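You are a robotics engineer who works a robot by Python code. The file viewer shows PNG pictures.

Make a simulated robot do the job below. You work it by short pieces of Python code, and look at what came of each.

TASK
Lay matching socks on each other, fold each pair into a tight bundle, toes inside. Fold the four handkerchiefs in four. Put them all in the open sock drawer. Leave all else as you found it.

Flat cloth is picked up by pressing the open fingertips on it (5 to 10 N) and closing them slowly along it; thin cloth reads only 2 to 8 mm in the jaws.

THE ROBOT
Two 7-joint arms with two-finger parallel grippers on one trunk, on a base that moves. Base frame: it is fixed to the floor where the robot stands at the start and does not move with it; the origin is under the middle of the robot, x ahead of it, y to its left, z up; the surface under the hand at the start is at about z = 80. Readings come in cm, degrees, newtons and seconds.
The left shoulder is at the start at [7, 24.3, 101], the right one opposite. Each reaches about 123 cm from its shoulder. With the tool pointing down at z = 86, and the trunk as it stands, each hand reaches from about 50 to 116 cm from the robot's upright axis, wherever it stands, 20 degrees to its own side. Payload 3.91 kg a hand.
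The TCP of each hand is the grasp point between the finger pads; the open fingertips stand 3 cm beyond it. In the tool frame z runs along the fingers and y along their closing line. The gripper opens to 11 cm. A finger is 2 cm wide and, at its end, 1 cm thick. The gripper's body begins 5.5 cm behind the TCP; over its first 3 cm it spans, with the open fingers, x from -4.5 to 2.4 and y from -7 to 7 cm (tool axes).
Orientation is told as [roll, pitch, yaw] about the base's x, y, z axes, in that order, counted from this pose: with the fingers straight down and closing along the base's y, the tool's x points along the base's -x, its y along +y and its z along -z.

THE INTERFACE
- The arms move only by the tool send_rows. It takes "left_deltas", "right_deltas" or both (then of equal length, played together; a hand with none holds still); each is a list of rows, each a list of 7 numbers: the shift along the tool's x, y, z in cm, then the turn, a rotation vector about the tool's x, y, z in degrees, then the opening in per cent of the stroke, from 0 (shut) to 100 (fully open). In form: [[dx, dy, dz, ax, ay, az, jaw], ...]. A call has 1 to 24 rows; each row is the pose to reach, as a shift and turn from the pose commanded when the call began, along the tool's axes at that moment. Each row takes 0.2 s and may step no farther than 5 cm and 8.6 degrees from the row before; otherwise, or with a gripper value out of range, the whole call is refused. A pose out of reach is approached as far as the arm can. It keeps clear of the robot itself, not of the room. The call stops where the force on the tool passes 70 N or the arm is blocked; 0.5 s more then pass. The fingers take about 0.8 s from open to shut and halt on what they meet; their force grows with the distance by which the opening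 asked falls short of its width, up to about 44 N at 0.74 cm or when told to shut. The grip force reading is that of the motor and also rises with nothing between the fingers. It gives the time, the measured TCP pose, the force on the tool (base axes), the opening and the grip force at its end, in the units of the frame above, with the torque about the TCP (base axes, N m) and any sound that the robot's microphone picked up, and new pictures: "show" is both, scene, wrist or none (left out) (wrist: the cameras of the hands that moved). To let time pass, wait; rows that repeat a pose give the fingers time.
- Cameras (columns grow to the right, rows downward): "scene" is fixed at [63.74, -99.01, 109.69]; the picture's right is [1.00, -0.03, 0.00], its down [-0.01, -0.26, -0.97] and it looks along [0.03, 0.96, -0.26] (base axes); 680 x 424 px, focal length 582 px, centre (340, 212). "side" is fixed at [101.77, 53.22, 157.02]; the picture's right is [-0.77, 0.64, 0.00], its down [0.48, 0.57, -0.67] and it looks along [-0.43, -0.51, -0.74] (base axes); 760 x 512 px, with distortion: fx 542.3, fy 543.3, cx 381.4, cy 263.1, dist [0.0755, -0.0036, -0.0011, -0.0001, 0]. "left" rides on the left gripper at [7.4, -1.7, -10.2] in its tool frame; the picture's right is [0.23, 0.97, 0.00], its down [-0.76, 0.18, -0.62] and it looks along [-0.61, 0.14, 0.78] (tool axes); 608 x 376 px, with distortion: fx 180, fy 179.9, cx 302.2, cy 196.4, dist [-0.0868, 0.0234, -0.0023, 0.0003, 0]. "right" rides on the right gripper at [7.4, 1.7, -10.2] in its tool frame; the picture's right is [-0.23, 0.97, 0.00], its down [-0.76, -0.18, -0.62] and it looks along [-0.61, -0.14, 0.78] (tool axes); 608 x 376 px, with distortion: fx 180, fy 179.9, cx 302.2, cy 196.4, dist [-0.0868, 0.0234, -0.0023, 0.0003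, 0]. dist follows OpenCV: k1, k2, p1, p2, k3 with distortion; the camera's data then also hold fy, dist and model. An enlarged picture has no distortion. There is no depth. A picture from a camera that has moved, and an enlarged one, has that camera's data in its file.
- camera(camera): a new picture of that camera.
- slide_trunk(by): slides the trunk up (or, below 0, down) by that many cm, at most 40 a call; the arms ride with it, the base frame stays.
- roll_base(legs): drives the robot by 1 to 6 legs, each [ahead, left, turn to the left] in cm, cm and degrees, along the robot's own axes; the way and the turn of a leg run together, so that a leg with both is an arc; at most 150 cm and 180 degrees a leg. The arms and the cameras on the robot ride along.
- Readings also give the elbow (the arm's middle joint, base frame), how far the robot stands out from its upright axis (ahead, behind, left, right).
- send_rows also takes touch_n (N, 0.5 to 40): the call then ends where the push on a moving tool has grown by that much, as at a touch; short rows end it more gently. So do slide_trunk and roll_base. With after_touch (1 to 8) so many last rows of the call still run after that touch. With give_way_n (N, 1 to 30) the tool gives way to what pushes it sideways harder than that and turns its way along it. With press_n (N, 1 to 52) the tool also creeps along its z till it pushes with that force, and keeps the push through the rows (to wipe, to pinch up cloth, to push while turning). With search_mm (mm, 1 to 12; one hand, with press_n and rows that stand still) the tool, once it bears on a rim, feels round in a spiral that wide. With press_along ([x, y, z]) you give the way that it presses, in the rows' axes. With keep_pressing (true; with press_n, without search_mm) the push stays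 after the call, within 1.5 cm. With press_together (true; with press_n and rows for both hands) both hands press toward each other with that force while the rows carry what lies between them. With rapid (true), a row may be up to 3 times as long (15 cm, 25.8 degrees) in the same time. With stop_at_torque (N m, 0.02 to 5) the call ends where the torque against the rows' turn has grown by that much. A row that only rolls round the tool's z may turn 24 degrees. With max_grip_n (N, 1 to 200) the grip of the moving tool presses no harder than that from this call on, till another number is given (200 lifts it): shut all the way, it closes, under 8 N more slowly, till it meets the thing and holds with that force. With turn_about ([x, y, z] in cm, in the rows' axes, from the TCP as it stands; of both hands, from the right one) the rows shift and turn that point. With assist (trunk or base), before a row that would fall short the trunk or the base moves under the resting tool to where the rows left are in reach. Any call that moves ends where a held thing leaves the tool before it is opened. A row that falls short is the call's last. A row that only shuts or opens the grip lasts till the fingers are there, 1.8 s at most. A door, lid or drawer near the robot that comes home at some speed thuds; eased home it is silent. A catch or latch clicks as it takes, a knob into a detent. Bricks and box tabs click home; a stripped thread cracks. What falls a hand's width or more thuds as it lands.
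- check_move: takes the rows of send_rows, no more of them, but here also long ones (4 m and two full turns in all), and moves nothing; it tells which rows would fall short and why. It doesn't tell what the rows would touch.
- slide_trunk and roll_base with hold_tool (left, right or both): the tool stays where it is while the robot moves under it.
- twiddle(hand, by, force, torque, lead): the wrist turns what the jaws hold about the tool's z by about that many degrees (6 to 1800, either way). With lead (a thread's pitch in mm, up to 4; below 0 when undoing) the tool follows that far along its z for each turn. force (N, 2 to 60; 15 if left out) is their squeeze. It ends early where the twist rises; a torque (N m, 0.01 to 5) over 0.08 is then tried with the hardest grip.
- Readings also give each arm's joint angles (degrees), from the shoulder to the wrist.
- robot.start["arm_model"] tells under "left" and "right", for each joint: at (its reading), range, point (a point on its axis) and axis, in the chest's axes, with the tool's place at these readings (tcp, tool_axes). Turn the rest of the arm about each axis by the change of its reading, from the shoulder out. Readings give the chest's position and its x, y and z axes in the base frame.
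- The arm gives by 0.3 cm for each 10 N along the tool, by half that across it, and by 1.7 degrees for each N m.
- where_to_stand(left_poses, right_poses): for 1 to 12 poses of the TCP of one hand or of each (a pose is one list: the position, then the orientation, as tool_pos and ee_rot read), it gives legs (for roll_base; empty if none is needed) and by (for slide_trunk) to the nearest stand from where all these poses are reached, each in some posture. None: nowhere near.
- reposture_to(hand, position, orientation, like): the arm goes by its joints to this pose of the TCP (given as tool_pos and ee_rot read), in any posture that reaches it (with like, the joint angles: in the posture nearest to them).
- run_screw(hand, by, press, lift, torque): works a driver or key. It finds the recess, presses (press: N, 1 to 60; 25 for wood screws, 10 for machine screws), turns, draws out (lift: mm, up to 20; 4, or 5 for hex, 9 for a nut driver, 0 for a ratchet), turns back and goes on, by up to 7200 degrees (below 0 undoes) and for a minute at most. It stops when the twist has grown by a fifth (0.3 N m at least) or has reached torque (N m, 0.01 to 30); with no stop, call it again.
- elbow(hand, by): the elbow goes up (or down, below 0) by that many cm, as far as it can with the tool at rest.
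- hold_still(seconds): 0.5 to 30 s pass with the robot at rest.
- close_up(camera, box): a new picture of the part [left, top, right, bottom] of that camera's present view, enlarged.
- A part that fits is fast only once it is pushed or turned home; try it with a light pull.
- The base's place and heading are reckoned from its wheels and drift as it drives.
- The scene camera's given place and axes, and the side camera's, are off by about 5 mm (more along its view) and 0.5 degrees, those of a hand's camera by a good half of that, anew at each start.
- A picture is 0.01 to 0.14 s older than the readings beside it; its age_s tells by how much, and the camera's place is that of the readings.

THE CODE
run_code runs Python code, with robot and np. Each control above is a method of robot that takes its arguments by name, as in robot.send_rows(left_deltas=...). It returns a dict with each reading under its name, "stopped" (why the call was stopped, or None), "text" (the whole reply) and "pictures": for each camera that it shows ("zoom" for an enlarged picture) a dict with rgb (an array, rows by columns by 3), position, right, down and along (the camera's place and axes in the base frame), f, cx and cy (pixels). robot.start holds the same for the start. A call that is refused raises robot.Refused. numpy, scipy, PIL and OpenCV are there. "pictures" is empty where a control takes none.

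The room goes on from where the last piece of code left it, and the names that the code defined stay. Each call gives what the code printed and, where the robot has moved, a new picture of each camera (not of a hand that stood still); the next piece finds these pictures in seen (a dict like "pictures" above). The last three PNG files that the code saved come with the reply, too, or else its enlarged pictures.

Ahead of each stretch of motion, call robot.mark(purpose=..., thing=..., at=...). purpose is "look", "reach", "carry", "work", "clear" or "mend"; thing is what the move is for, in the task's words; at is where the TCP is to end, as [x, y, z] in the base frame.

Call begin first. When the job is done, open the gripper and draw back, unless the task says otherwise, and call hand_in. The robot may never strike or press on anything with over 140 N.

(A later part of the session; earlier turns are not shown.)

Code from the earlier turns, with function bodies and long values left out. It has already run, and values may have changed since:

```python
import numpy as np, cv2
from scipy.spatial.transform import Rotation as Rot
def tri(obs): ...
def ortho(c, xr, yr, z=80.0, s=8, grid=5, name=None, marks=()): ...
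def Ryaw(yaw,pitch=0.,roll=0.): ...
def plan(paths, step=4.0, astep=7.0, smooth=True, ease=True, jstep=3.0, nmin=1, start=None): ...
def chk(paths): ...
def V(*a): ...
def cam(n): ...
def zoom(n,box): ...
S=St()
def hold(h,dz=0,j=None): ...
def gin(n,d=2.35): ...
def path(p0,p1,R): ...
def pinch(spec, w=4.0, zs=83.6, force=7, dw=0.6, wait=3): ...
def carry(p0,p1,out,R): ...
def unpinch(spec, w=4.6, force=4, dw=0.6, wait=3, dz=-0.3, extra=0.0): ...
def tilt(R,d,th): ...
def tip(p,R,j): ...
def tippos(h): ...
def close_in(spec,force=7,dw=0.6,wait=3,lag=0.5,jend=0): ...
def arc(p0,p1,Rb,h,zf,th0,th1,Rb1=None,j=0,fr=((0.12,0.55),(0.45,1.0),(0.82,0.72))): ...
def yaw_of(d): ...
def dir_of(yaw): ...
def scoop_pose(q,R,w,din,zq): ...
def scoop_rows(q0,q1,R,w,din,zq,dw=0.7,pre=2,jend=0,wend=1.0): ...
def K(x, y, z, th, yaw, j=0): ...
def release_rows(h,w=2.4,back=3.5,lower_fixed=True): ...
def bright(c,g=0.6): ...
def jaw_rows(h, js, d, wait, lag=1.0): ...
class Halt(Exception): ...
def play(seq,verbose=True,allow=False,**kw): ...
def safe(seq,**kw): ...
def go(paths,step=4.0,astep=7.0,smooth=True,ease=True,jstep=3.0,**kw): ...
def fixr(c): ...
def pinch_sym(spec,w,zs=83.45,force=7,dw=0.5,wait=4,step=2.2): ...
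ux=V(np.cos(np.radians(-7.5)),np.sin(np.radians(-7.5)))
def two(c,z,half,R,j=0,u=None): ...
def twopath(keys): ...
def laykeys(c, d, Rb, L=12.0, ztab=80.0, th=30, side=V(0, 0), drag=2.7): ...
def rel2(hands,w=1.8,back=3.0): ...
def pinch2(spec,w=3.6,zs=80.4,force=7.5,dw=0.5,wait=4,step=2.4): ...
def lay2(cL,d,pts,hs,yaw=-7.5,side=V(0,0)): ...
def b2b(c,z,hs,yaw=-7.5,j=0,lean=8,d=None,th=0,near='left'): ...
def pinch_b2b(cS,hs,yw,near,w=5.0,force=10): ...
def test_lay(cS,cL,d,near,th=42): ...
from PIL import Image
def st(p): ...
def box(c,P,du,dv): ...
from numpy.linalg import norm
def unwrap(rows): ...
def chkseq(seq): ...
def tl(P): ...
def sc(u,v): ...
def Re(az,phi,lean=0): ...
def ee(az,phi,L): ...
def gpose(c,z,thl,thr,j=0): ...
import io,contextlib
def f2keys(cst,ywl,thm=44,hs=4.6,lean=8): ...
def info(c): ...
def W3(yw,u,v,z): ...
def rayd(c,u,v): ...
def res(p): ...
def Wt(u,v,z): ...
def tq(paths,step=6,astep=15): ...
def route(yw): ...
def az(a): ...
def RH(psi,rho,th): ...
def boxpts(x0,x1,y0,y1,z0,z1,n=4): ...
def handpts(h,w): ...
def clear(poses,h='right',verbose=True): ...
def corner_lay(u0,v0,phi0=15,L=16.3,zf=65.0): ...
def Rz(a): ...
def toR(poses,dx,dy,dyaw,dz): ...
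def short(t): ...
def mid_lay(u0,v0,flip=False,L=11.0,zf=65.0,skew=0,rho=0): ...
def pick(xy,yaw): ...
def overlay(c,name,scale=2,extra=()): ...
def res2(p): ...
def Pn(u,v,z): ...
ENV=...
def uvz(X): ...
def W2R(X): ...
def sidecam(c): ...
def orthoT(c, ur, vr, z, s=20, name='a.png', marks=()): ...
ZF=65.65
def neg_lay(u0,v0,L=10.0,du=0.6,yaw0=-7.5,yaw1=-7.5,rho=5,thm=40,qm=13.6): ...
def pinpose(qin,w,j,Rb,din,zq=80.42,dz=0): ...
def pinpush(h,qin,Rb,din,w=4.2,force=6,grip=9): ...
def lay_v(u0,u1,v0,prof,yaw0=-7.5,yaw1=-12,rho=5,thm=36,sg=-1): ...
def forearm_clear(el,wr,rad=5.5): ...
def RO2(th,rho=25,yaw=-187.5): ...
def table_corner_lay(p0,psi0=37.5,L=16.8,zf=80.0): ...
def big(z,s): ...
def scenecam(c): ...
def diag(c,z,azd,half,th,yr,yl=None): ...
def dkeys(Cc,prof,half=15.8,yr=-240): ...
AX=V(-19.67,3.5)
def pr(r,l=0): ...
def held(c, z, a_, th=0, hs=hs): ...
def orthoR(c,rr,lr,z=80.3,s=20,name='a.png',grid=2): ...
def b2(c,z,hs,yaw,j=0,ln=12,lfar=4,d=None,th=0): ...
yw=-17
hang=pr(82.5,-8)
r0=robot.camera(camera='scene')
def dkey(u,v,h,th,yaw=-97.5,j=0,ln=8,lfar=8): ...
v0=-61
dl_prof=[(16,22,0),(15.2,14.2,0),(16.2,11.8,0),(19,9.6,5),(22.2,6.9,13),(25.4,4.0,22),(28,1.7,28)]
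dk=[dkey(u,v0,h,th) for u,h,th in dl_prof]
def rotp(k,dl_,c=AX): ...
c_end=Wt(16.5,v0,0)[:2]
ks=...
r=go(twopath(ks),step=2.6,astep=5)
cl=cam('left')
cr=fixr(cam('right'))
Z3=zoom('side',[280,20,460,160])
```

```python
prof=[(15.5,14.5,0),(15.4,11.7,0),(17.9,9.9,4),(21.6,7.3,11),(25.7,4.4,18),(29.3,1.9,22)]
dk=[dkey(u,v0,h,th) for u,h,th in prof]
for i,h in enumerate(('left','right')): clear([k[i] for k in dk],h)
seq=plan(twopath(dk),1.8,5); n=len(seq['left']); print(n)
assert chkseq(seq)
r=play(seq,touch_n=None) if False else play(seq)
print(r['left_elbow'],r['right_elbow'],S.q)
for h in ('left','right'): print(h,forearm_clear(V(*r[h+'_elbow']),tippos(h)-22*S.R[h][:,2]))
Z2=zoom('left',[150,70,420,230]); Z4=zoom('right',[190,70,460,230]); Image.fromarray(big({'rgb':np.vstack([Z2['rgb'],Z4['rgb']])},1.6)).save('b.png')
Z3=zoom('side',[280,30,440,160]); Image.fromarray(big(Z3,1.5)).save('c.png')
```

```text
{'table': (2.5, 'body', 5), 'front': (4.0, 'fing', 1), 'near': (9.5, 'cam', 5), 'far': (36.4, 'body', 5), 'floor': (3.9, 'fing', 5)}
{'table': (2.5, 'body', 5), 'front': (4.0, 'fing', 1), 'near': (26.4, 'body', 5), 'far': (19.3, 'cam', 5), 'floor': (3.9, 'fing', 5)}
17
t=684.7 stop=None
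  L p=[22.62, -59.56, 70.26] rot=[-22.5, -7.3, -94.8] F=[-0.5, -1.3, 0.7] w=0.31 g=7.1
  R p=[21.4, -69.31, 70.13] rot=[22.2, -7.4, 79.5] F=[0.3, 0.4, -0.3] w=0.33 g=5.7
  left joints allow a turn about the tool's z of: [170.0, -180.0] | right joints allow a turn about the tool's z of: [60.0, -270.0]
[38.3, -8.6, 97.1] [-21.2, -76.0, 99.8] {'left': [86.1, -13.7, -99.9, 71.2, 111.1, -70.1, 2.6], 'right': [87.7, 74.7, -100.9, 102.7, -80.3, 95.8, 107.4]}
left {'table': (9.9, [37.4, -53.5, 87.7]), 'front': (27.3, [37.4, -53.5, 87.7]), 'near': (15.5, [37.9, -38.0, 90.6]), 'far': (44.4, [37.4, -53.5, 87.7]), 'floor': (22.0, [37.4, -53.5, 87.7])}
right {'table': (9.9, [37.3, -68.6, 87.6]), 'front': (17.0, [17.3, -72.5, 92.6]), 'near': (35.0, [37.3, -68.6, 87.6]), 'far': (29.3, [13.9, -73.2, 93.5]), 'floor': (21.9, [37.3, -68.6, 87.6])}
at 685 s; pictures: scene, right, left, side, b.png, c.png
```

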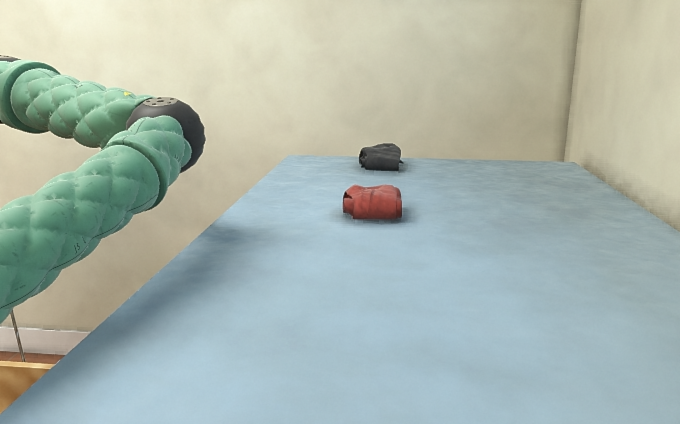

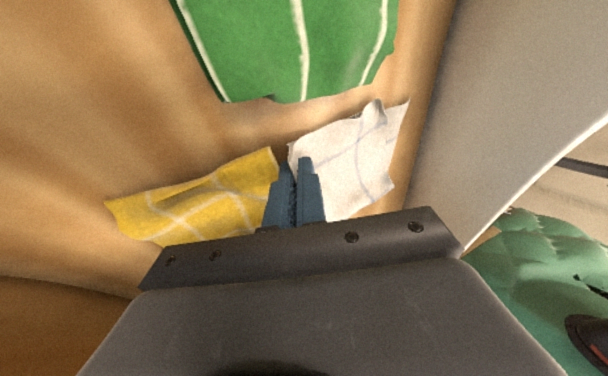

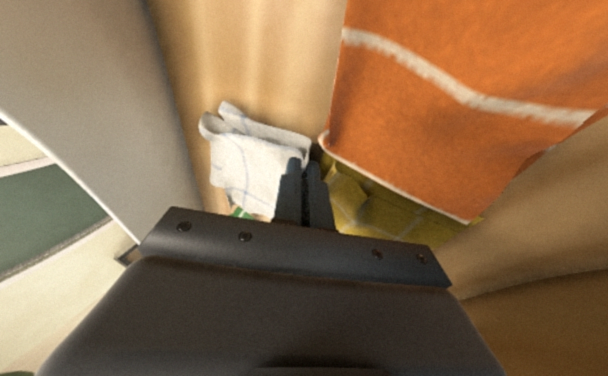

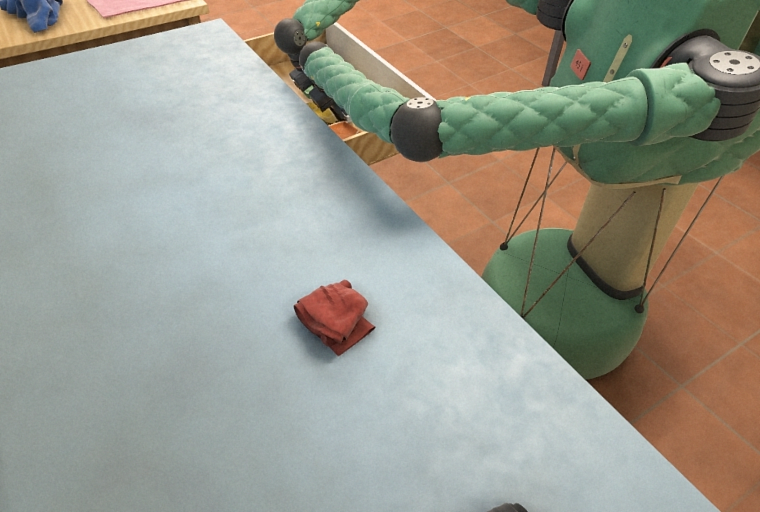

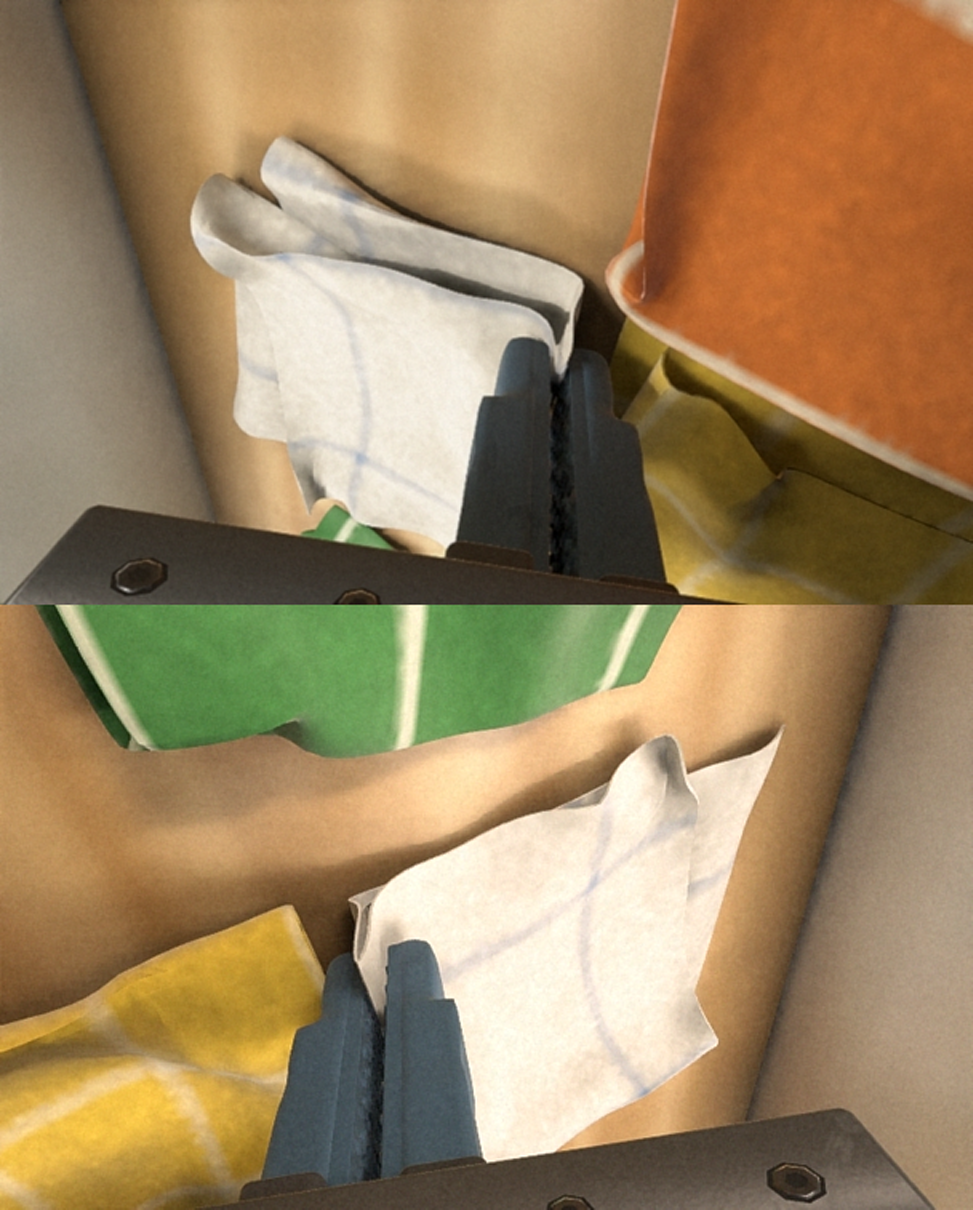

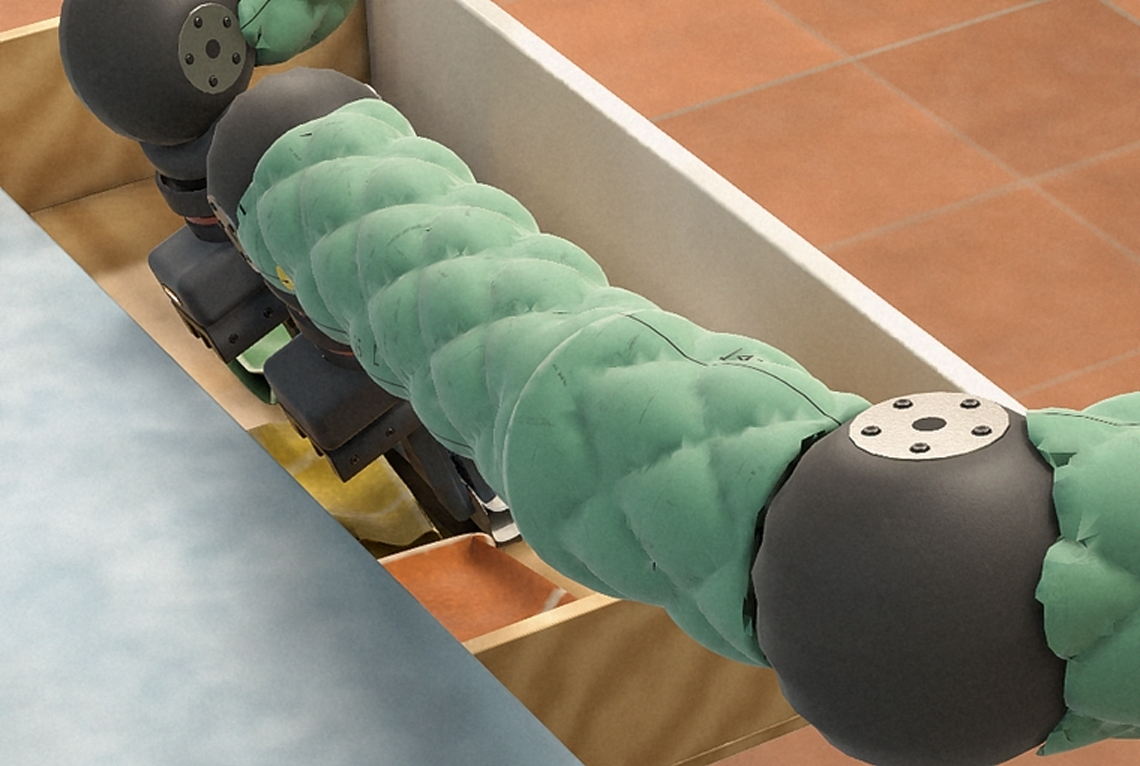

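```python
op,kb=rel2(('left','right'),w=2.4,back=2.6)
k1=dkey(28.6,v0,8,12,j=2.4); k2=dkey(26,v0,14,0,j=2.4)
P={h:[kb[h],k1[i],k2[i]] for i,h in enumerate(('left','right'))}
seq=plan(P,2.0,5)
for h in seq: clear(op[h]+seq[h],h)
robot.mark(purpose="clear",thing="white handkerchief",at=list(np.round(k2[1][0],1)))
play(op,verbose=False); r=safe(seq)
print(r['left_elbow'],r['right_elbow'])
Z2=zoom('left',[150,50,450,230]); Z4=fixr(zoom('right',[160,50,460,230])); Image.fromarray(big({'rgb':np.vstack([Z2['rgb'],Z4['rgb']])},1.6)).save('b.png')
orthoT(Z4,(10,46),(-76,-46),ZF+0.5,s=24,name='a.png')
Z3=zoom('side',[280,50,420,160]); Image.fromarray(big(Z3,1.5)).save('c.png')
```

```text
{'table': (2.4, 'body', 2), 'front': (12.2, 'fing', 9), 'near': (9.4, 'cam', 2), 'far': (36.4, 'body', 1), 'floor': (3.7, 'fing', 0)}
{'table': (2.4, 'body', 2), 'front': (12.2, 'fing', 9), 'near': (26.4, 'body', 0), 'far': (19.3, 'cam', 2), 'floor': (3.7, 'fing', 0)}
t=687.8 stop=None
  L p=[18.38, -58.94, 82.66] rot=[-0.1, -8.2, -97.7] F=[-0.5, -0.9, 0.3] w=2.4 g=0.0
  R p=[17.07, -68.75, 82.43] rot=[-0.1, -7.9, 82.6] F=[0.4, 0.3, -0.2] w=2.44 g=0.1
  left joints allow a turn about the tool's z of: [190.0, -160.0] | right joints allow a turn about the tool's z of: [60.0, -270.0]
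[36.3, -9.7, 111.9] [-33.7, -74.5, 101.2]
at 688 s; pictures: scene, right, left, side, b.png, a.png, c.png
```

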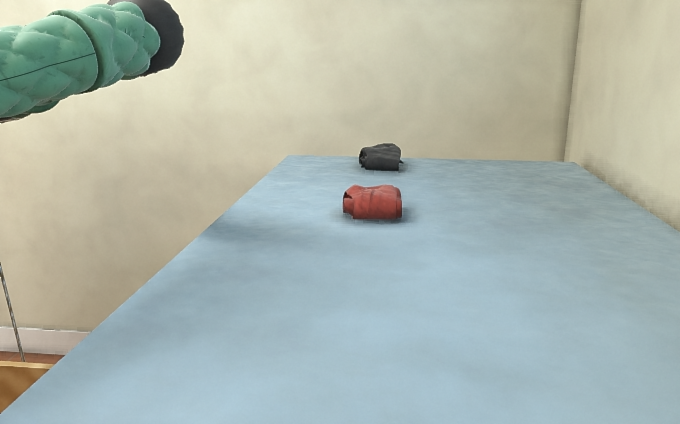

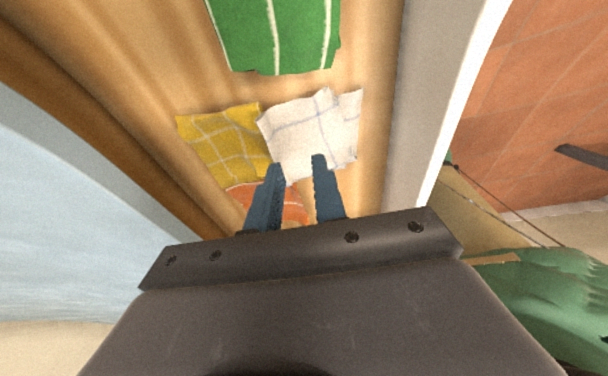

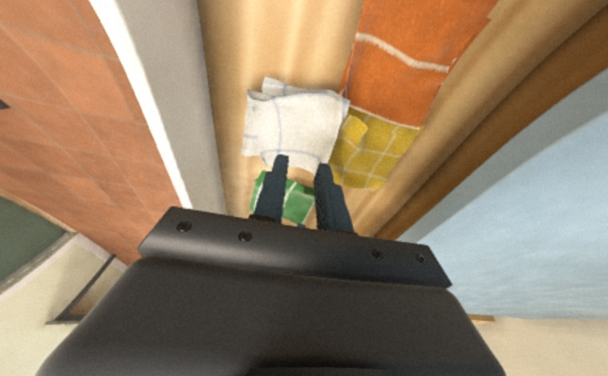

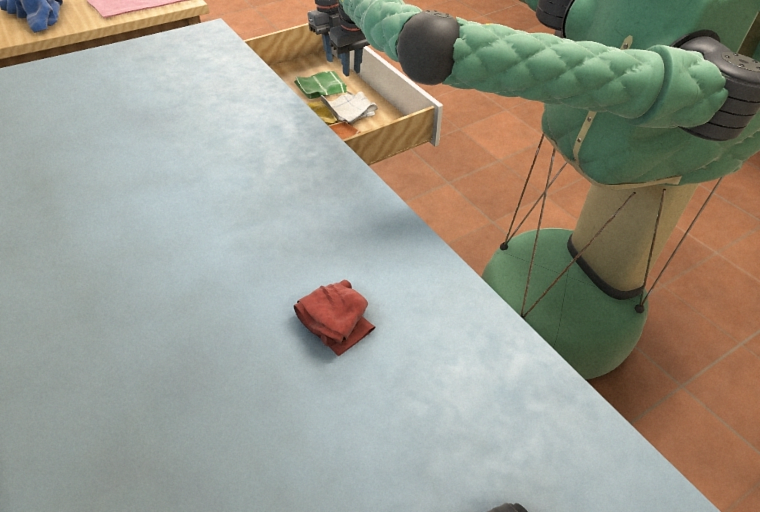

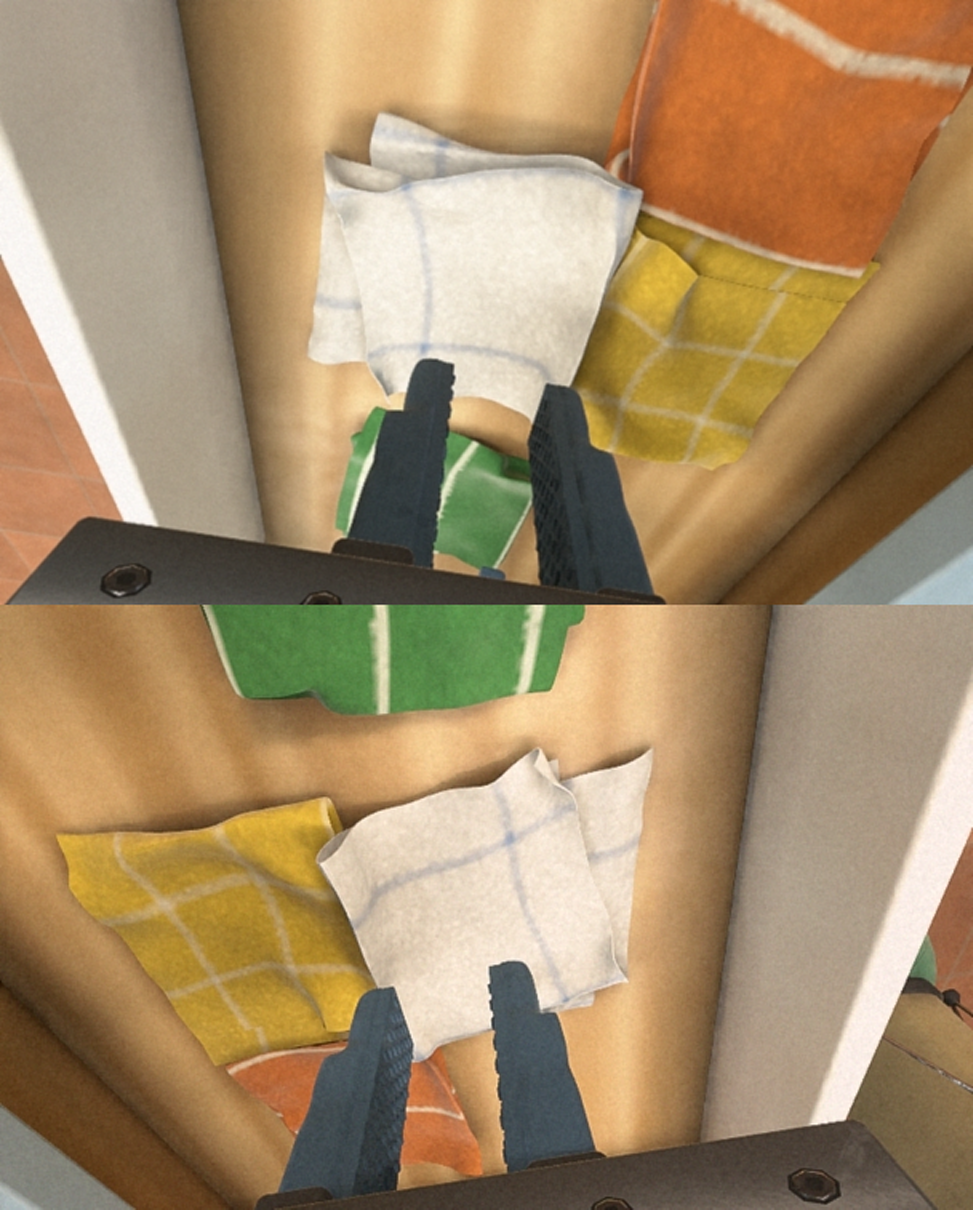

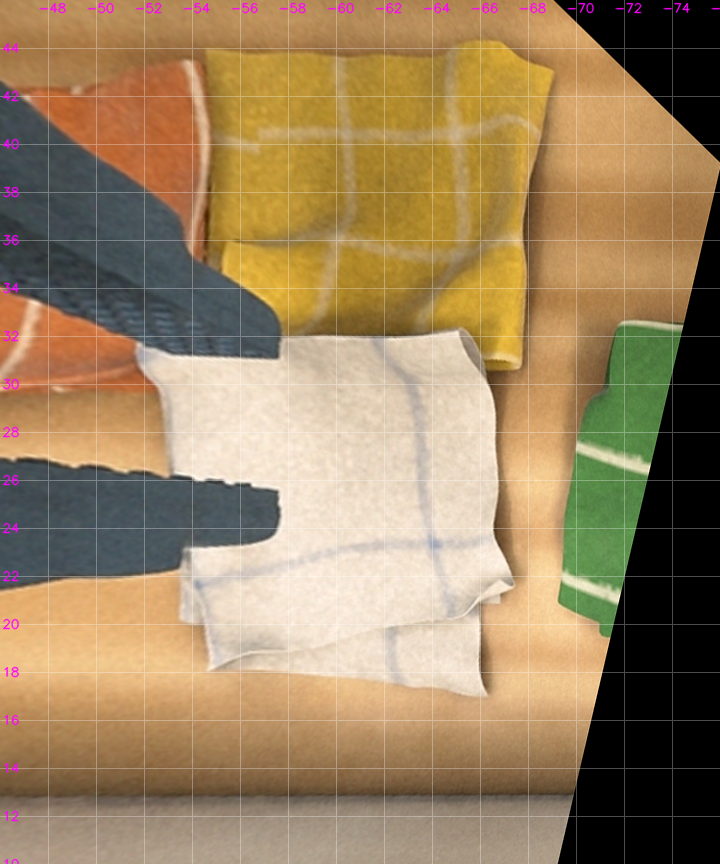

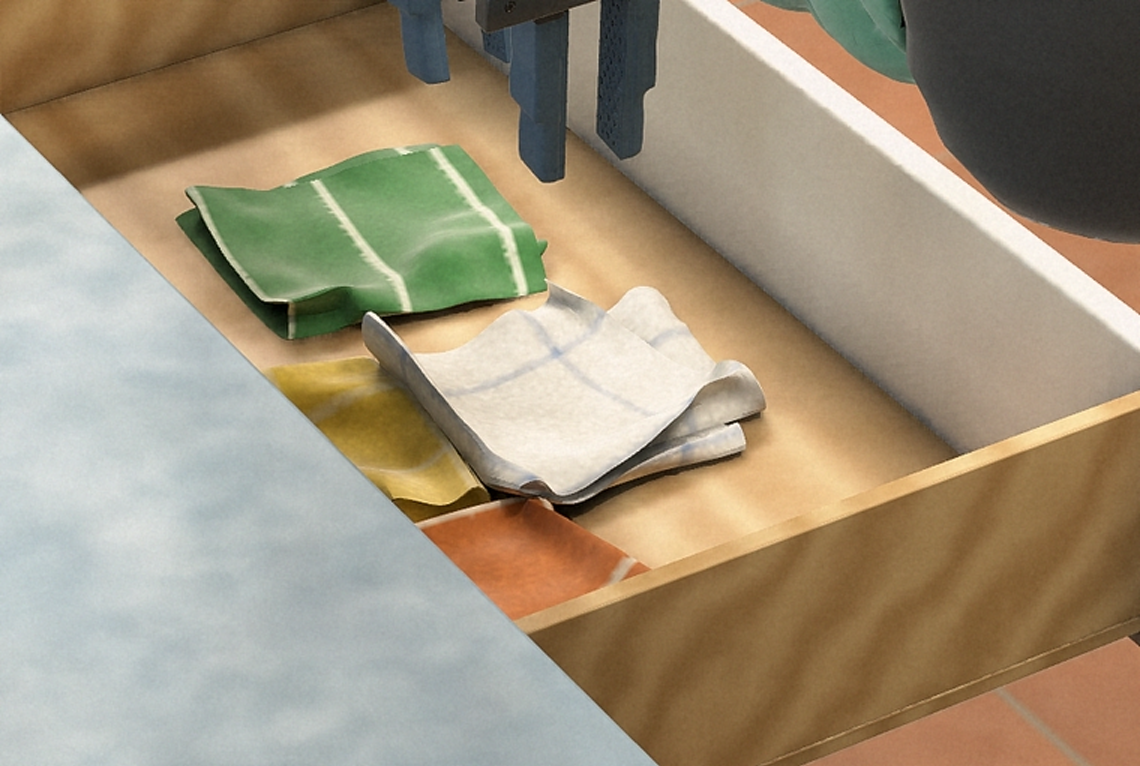

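```python
Z3r=sidecam(Z3); H2=Z2['rgb'].shape[0]
def R_(u,v): return (Z4,u/1.6,v/1.6-H2)
def L_(u,v): return (Z2,u/1.6,v/1.6)
def S_(u,v): return (Z3r,u/1.5,v/1.5)
for n,o in dict(sp_far=[R_(319,860),S_(368,314)],sp_near=[L_(642,190),R_(416,1060)],sp_near2=[L_(642,190),S_(520,495)],T=[R_(540,749),S_(547,283)],B=[R_(652,748),L_(310,357)],cn=[L_(326,152),R_(627,982)],x=[R_(510,838),L_(426,349),S_(557,353)]).items():
    X,e=tri(o); print(n,np.round(uvz(X)-V(0,0,ZF),1),np.round(e,1).tolist())
```

```text
sp_far [ 31.  -66.2   3.4] [[3.7, 0.8], [-3.7, -0.3]]
sp_near [ 30.9 -53.5   2.4] [[-0.8, -0.3], [-0.5, 0.2]]
sp_near2 [ 30.9 -53.5   1.8] [[-2.1, -4.5], [-4.7, -2.1]]
T [ 21.5 -67.5   1.1] [[1.2, 0.3], [-1.1, 0.3]]
B [ 17.1 -66.3   0.4] [[-1.8, 0.4], [-1.3, -0.0]]
cn [ 18.3 -55.4   1.5] [[-0.2, -0.0], [-0.2, 0.0]]
x [ 23.3 -64.    0.2] [[0.3, -0.1], [-1.5, -3.2], [-4.3, -2.4]]
at 688 s; pictures: none, as the robot has not moved
```

```python
vp=-60.4
k1=dkey(29.6,vp,6.5,0,j=0.6); k2=dkey(30.7,vp,1.3,0,j=0.6)
for i,h in enumerate(('left','right')): clear([k1[i],k2[i]],h)
robot.mark(purpose="work",thing="white handkerchief: press the fold flat",at=list(np.round(k2[1][0],1)))
r=go(twopath([k1,k2]),step=2.2,verbose=False)
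r=play({h:[hold(h)]*5 for h in ('left','right')},press_n=7)
print([np.round(uvz(tippos(h))-V(0,0,ZF),1) for h in ('left','right')],r['left_elbow'],r['right_elbow'])
robot.mark(purpose="clear",thing="white handkerchief",at=list(np.round(dkey(26,vp,16,0)[1][0],1)))
r=go(twopath([dkey(30.6,vp,5,0,j=0.6),dkey(27,vp+1,16,0,j=3)]),step=3)
Z2=zoom('left',[150,40,450,220]); Z4=fixr(zoom('right',[160,40,460,220])); Image.fromarray(big({'rgb':np.vstack([Z2['rgb'],Z4['rgb']])},1.6)).save('b.png')
Z3=zoom('side',[280,50,420,160]); Image.fromarray(big(Z3,1.5)).save('c.png')
```

```text
{'table': (6.0, 'body', 1), 'front': (10.8, 'body', 0), 'near': (8.9, 'cam', 1), 'far': (37.0, 'body', 1), 'floor': (4.1, 'fing', 1)}
{'table': (6.0, 'body', 1), 'front': (10.8, 'body', 0), 'near': (25.8, 'body', 1), 'far': (20.0, 'cam', 1), 'floor': (4.1, 'fing', 1)}
t=691.4 stop=None
  L p=[23.08, -59.02, 69.22] rot=[-0.3, -8.1, -97.8] F=[-0.9, -0.2, 5.6] w=0.59 g=0.0
  R p=[21.77, -68.71, 69.27] rot=[0.0, -7.8, 82.6] F=[0.6, 0.0, 2.2] w=0.66 g=0.2
  left joints allow a turn about the tool's z of: [180.0, -160.0] | right joints allow a turn about the tool's z of: [60.0, -270.0]
[array([ 30.6, -55.9,   0.5]), array([ 30.6, -64.9,   0.6])] [37.4, -10.0, 103.6] [-27.6, -75.6, 99.8]
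t=693.6 stop=None
  L p=[19.62, -57.65, 84.6] rot=[-0.1, -7.8, -97.1] F=[-0.4, -0.6, 0.3] w=3.1 g=0.1
  R p=[18.39, -67.27, 84.54] rot=[0.0, -8.0, 82.1] F=[0.4, 0.4, -0.1] w=3.04 g=0.1
  left joints allow a turn about the tool's z of: [190.0, -160.0] | right joints allow a turn about the tool's z of: [60.0, -280.0]
at 694 s; pictures: scene, right, left, side, b.png, c.png
```

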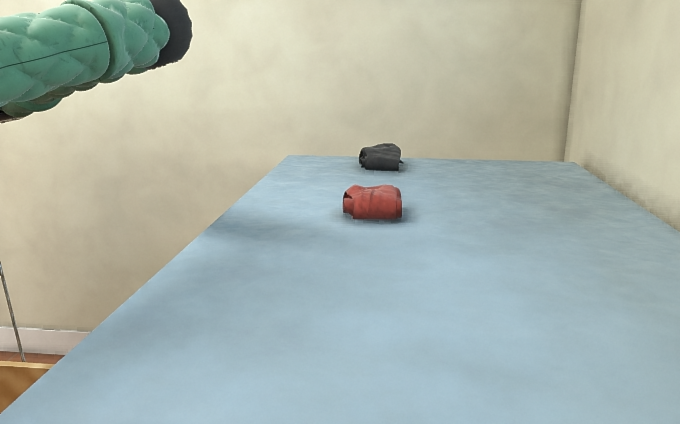

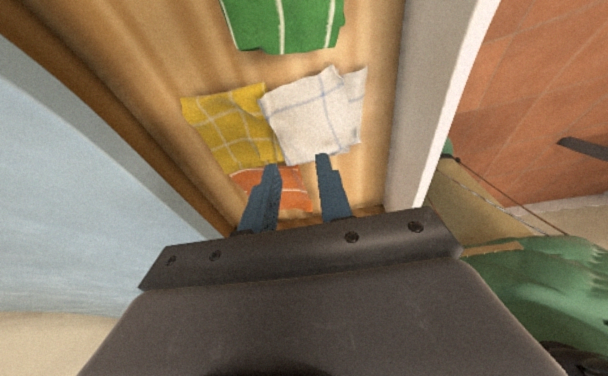

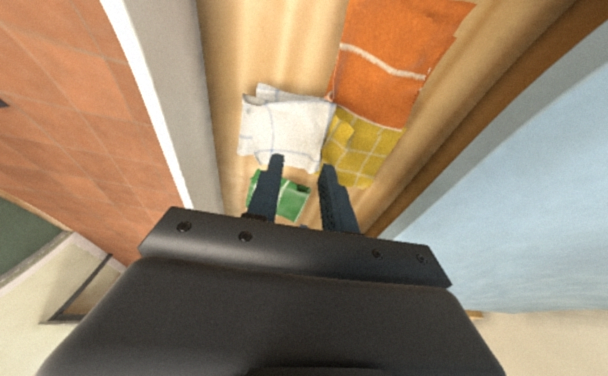

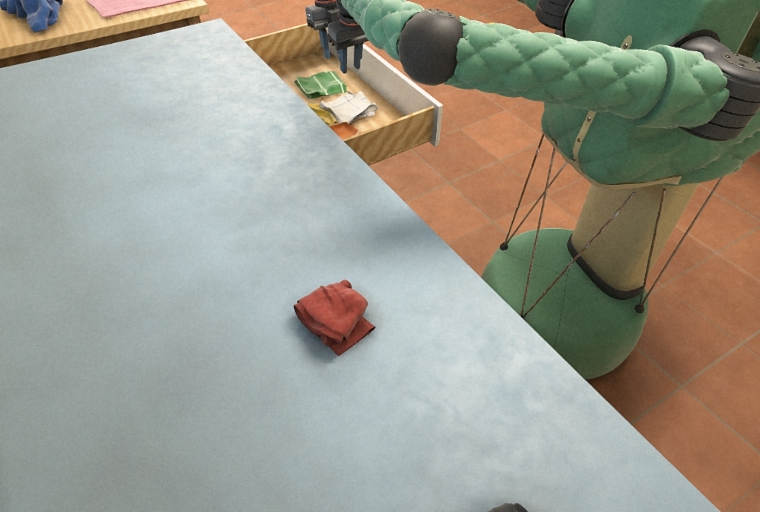

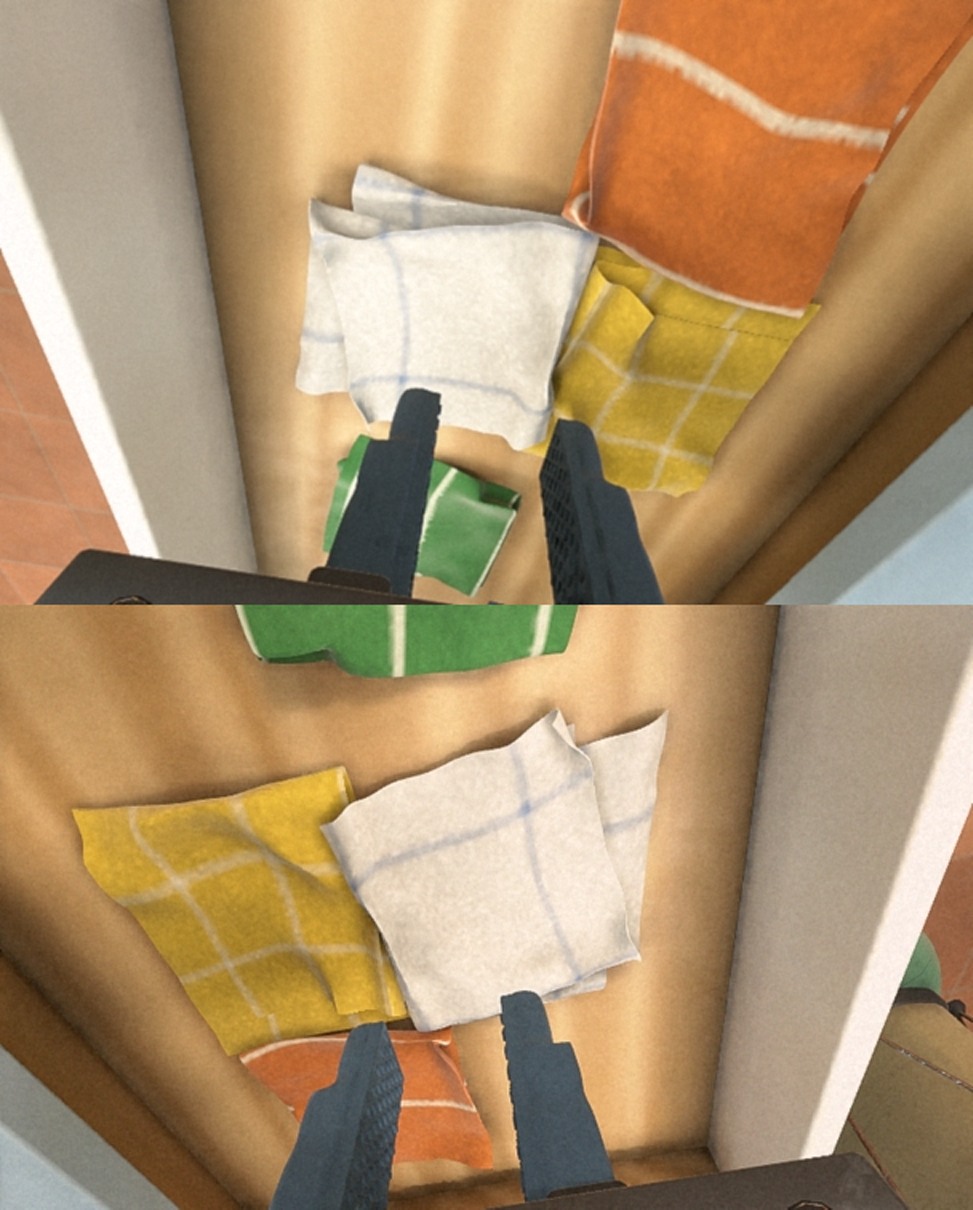

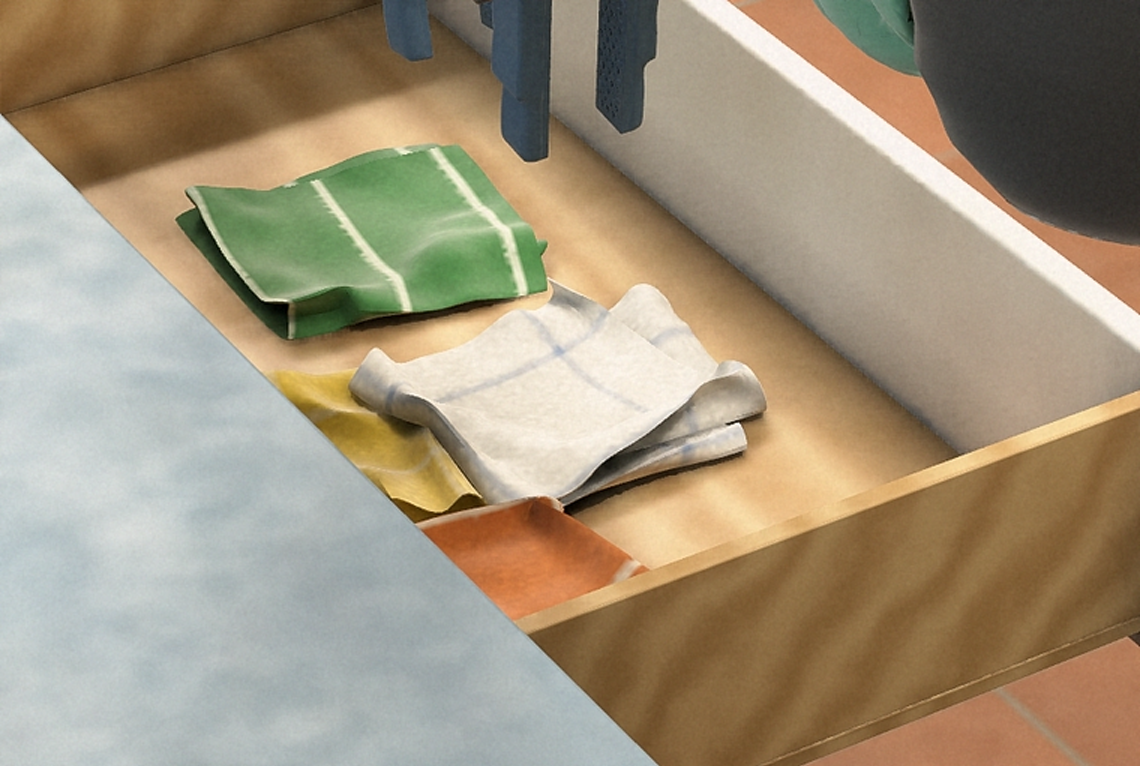

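```python
Zs=zoom('side',[280,265,390,370]); Zb=zoom('scene',[335,130,425,230]); 
Image.fromarray(big(Zs,1.4)).save('a.png'); Image.fromarray(big(Zb,1.8)).save('b.png')
ortho(sidecam(Zs),(60,84),(-8,18),z=82.5,s=30,grid=2,name='c.png')
```

```text
at 694 s; pictures: a.png, b.png, c.png
```

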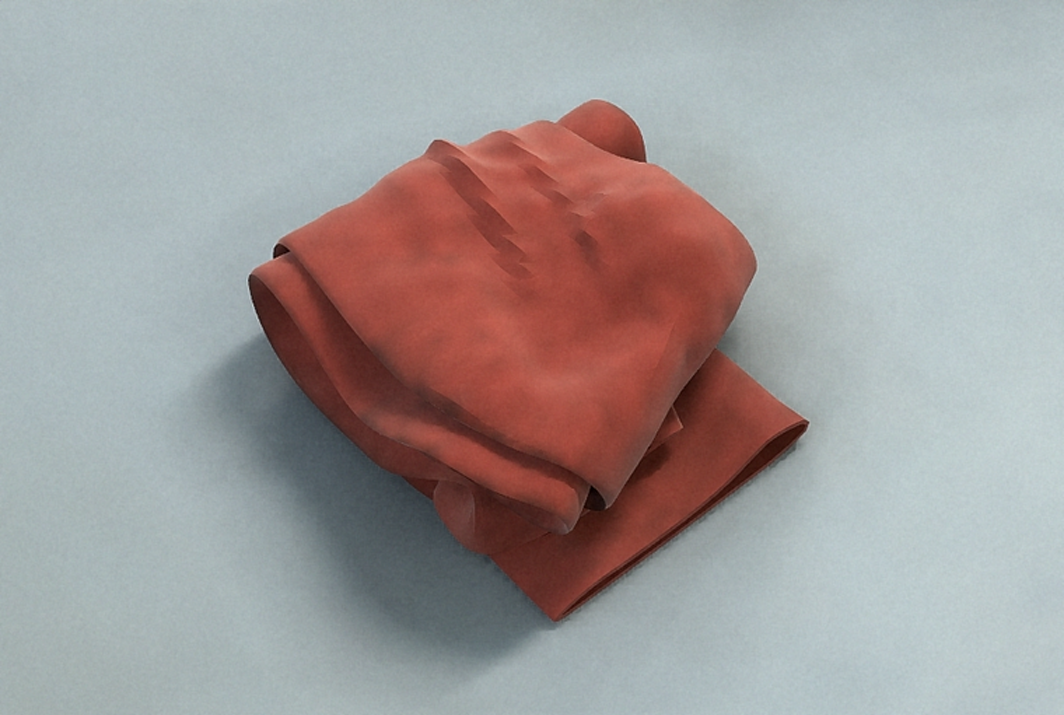

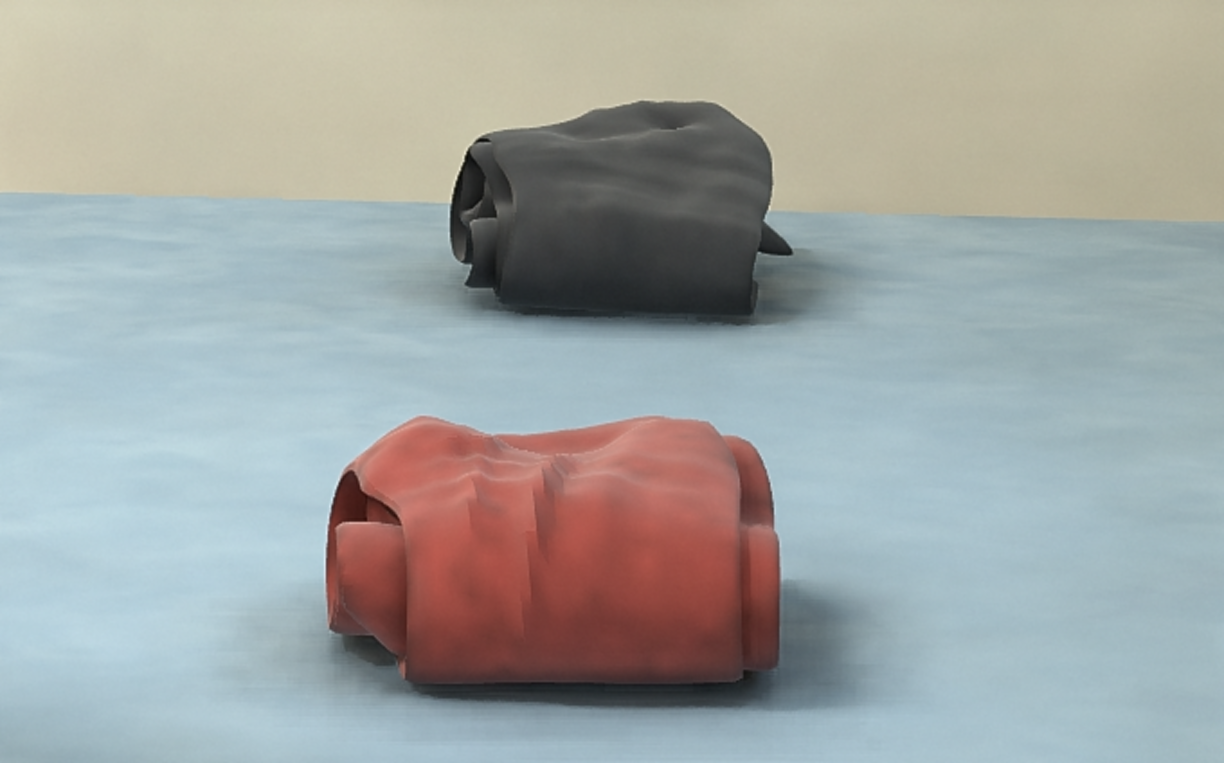

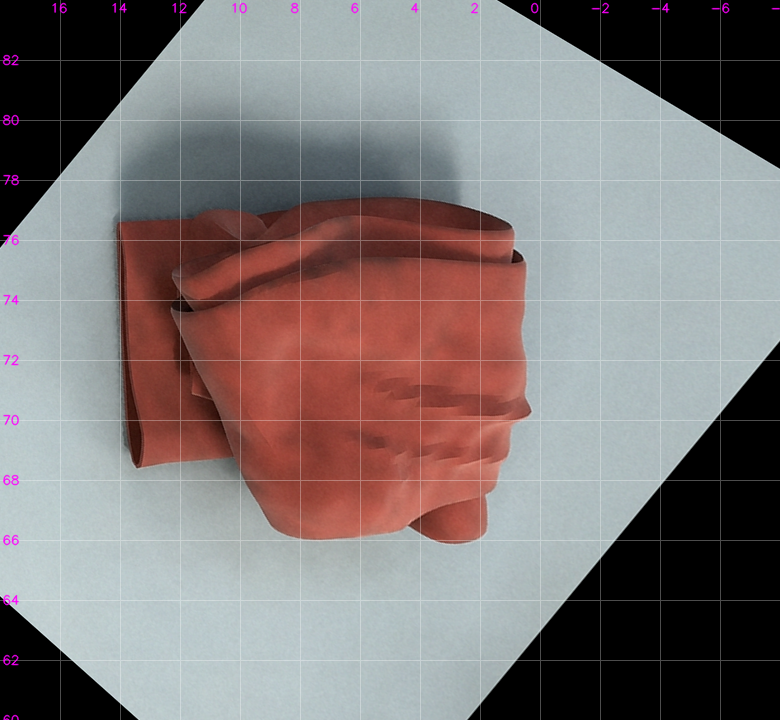

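```python
RRs=Ryaw(-180); RLs=Ryaw(0)
hovR=tip(V(71.5,8,93),RRs,7); hovL=tip(V(77,51,93),RLs,7)
P={'left':[tip(V(27,-48,92),Ryaw(-85),4),tip(V(52,-8,98),Ryaw(-48),6),tip(V(70,35,96),Ryaw(-10),7),hovL],
   'right':[tip(V(20,-67,91),Ryaw(-272),4),tip(V(40,-48,97),Ryaw(-240),6),tip(V(63,-10,96),Ryaw(-195),7),hovR]}
print(tq(P,8,15))
P2={'left':P['left']+[tip(V(77,52,80.4),RLs,7)],'right':P['right']+[tip(V(71.5,9,80.4),RRs,7)]}
print(tq(P2,8,15))
```

```text
(True, '')
(True, '')
at 694 s; pictures: scene, side
```

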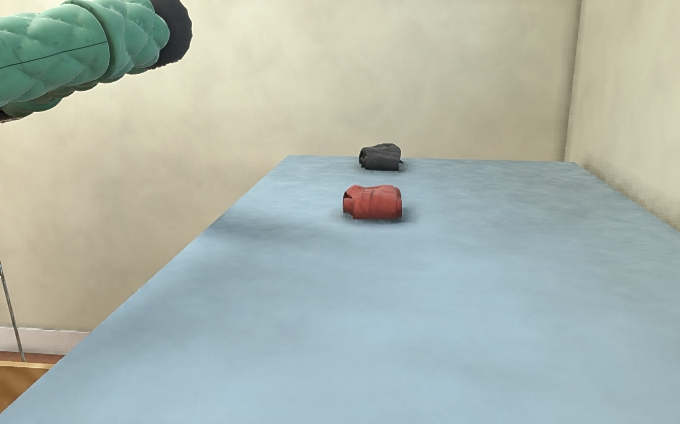

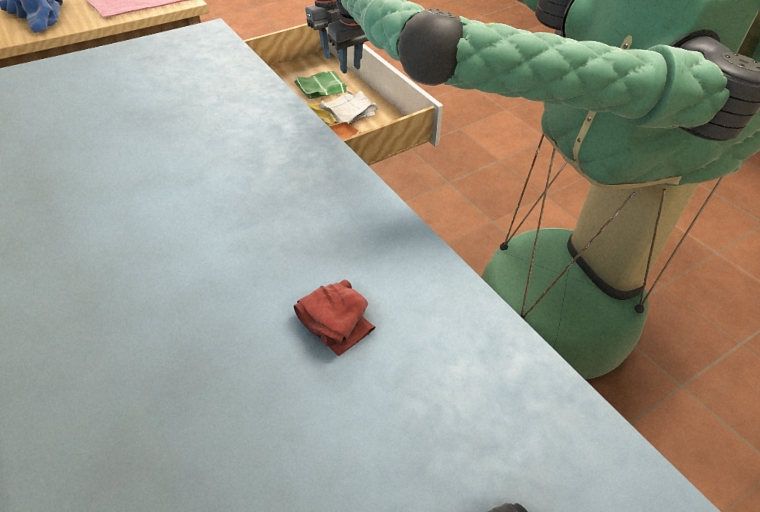

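```python
P['left'][-1]=tip(V(76.5,51,91),RLs,7); P['right'][-1]=tip(V(71.5,8,91),RRs,7)
seq=plan(P,4.3,7); print(len(seq['left']))
for h in seq: clear(seq[h],h)
print(min(norm(a[0]-b[0]) for a,b in zip(seq['left'],seq['right'])))
robot.mark(purpose="reach",thing="the two sock bundles",at=list(np.round(P['right'][-1][0],1)))
r=safe(seq); print(r['left_elbow'],r['right_elbow'],S.q)
cl=cam('left'); cr=cam('right')
Z2=zoom('left',box(cl,V(77,50,82),95,70)); Z4=fixr(zoom('right',box(cr,V(71.5,6,82),95,70)))
def gam(a,g): return (255*(a/255.)**g).astype(np.uint8)
Image.fromarray(gam(big(Z2,1.8),0.6)).save('a.png'); Image.fromarray(gam(big(Z4,1.8),0.8)).save('b.png')
```

```text
32
{'table': (14.0, 'fing', 31), 'front': (15.3, 'fing', 0), 'near': (19.7, 'cam', 0), 'far': (41.8, 'body', 0), 'floor': (20.9, 'fing', 0)}
{'table': (14.0, 'fing', 31), 'front': (15.0, 'fing', 0), 'near': (24.6, 'fing', 18), 'far': (27.7, 'cam', 0), 'floor': (20.7, 'fing', 0)}
10.219854840264706
t=701.8 stop=None
  L p=[76.04, 51.14, 93.76] rot=[0.2, -0.1, 0.4] F=[-0.1, -0.7, 0.2] w=6.91 g=0.1
  R p=[71.84, 7.84, 94.02] rot=[-0.2, 0.1, 179.7] F=[0.2, 0.1, -0.2] w=7.08 g=0.0
  left joints allow a turn about the tool's z of: [190.0, -150.0] | right joints allow a turn about the tool's z of: [130.0, -210.0]
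[27.6, 66.8, 108.3] [32.7, -24.9, 108.7] {'left': [118.0, 74.4, -112.2, 79.2, 95.6, -95.6, 23.4], 'right': [98.1, -11.9, -87.0, 51.7, -84.8, 95.1, 45.1]}
at 702 s; pictures: scene, right, left, side, a.png, b.png
```

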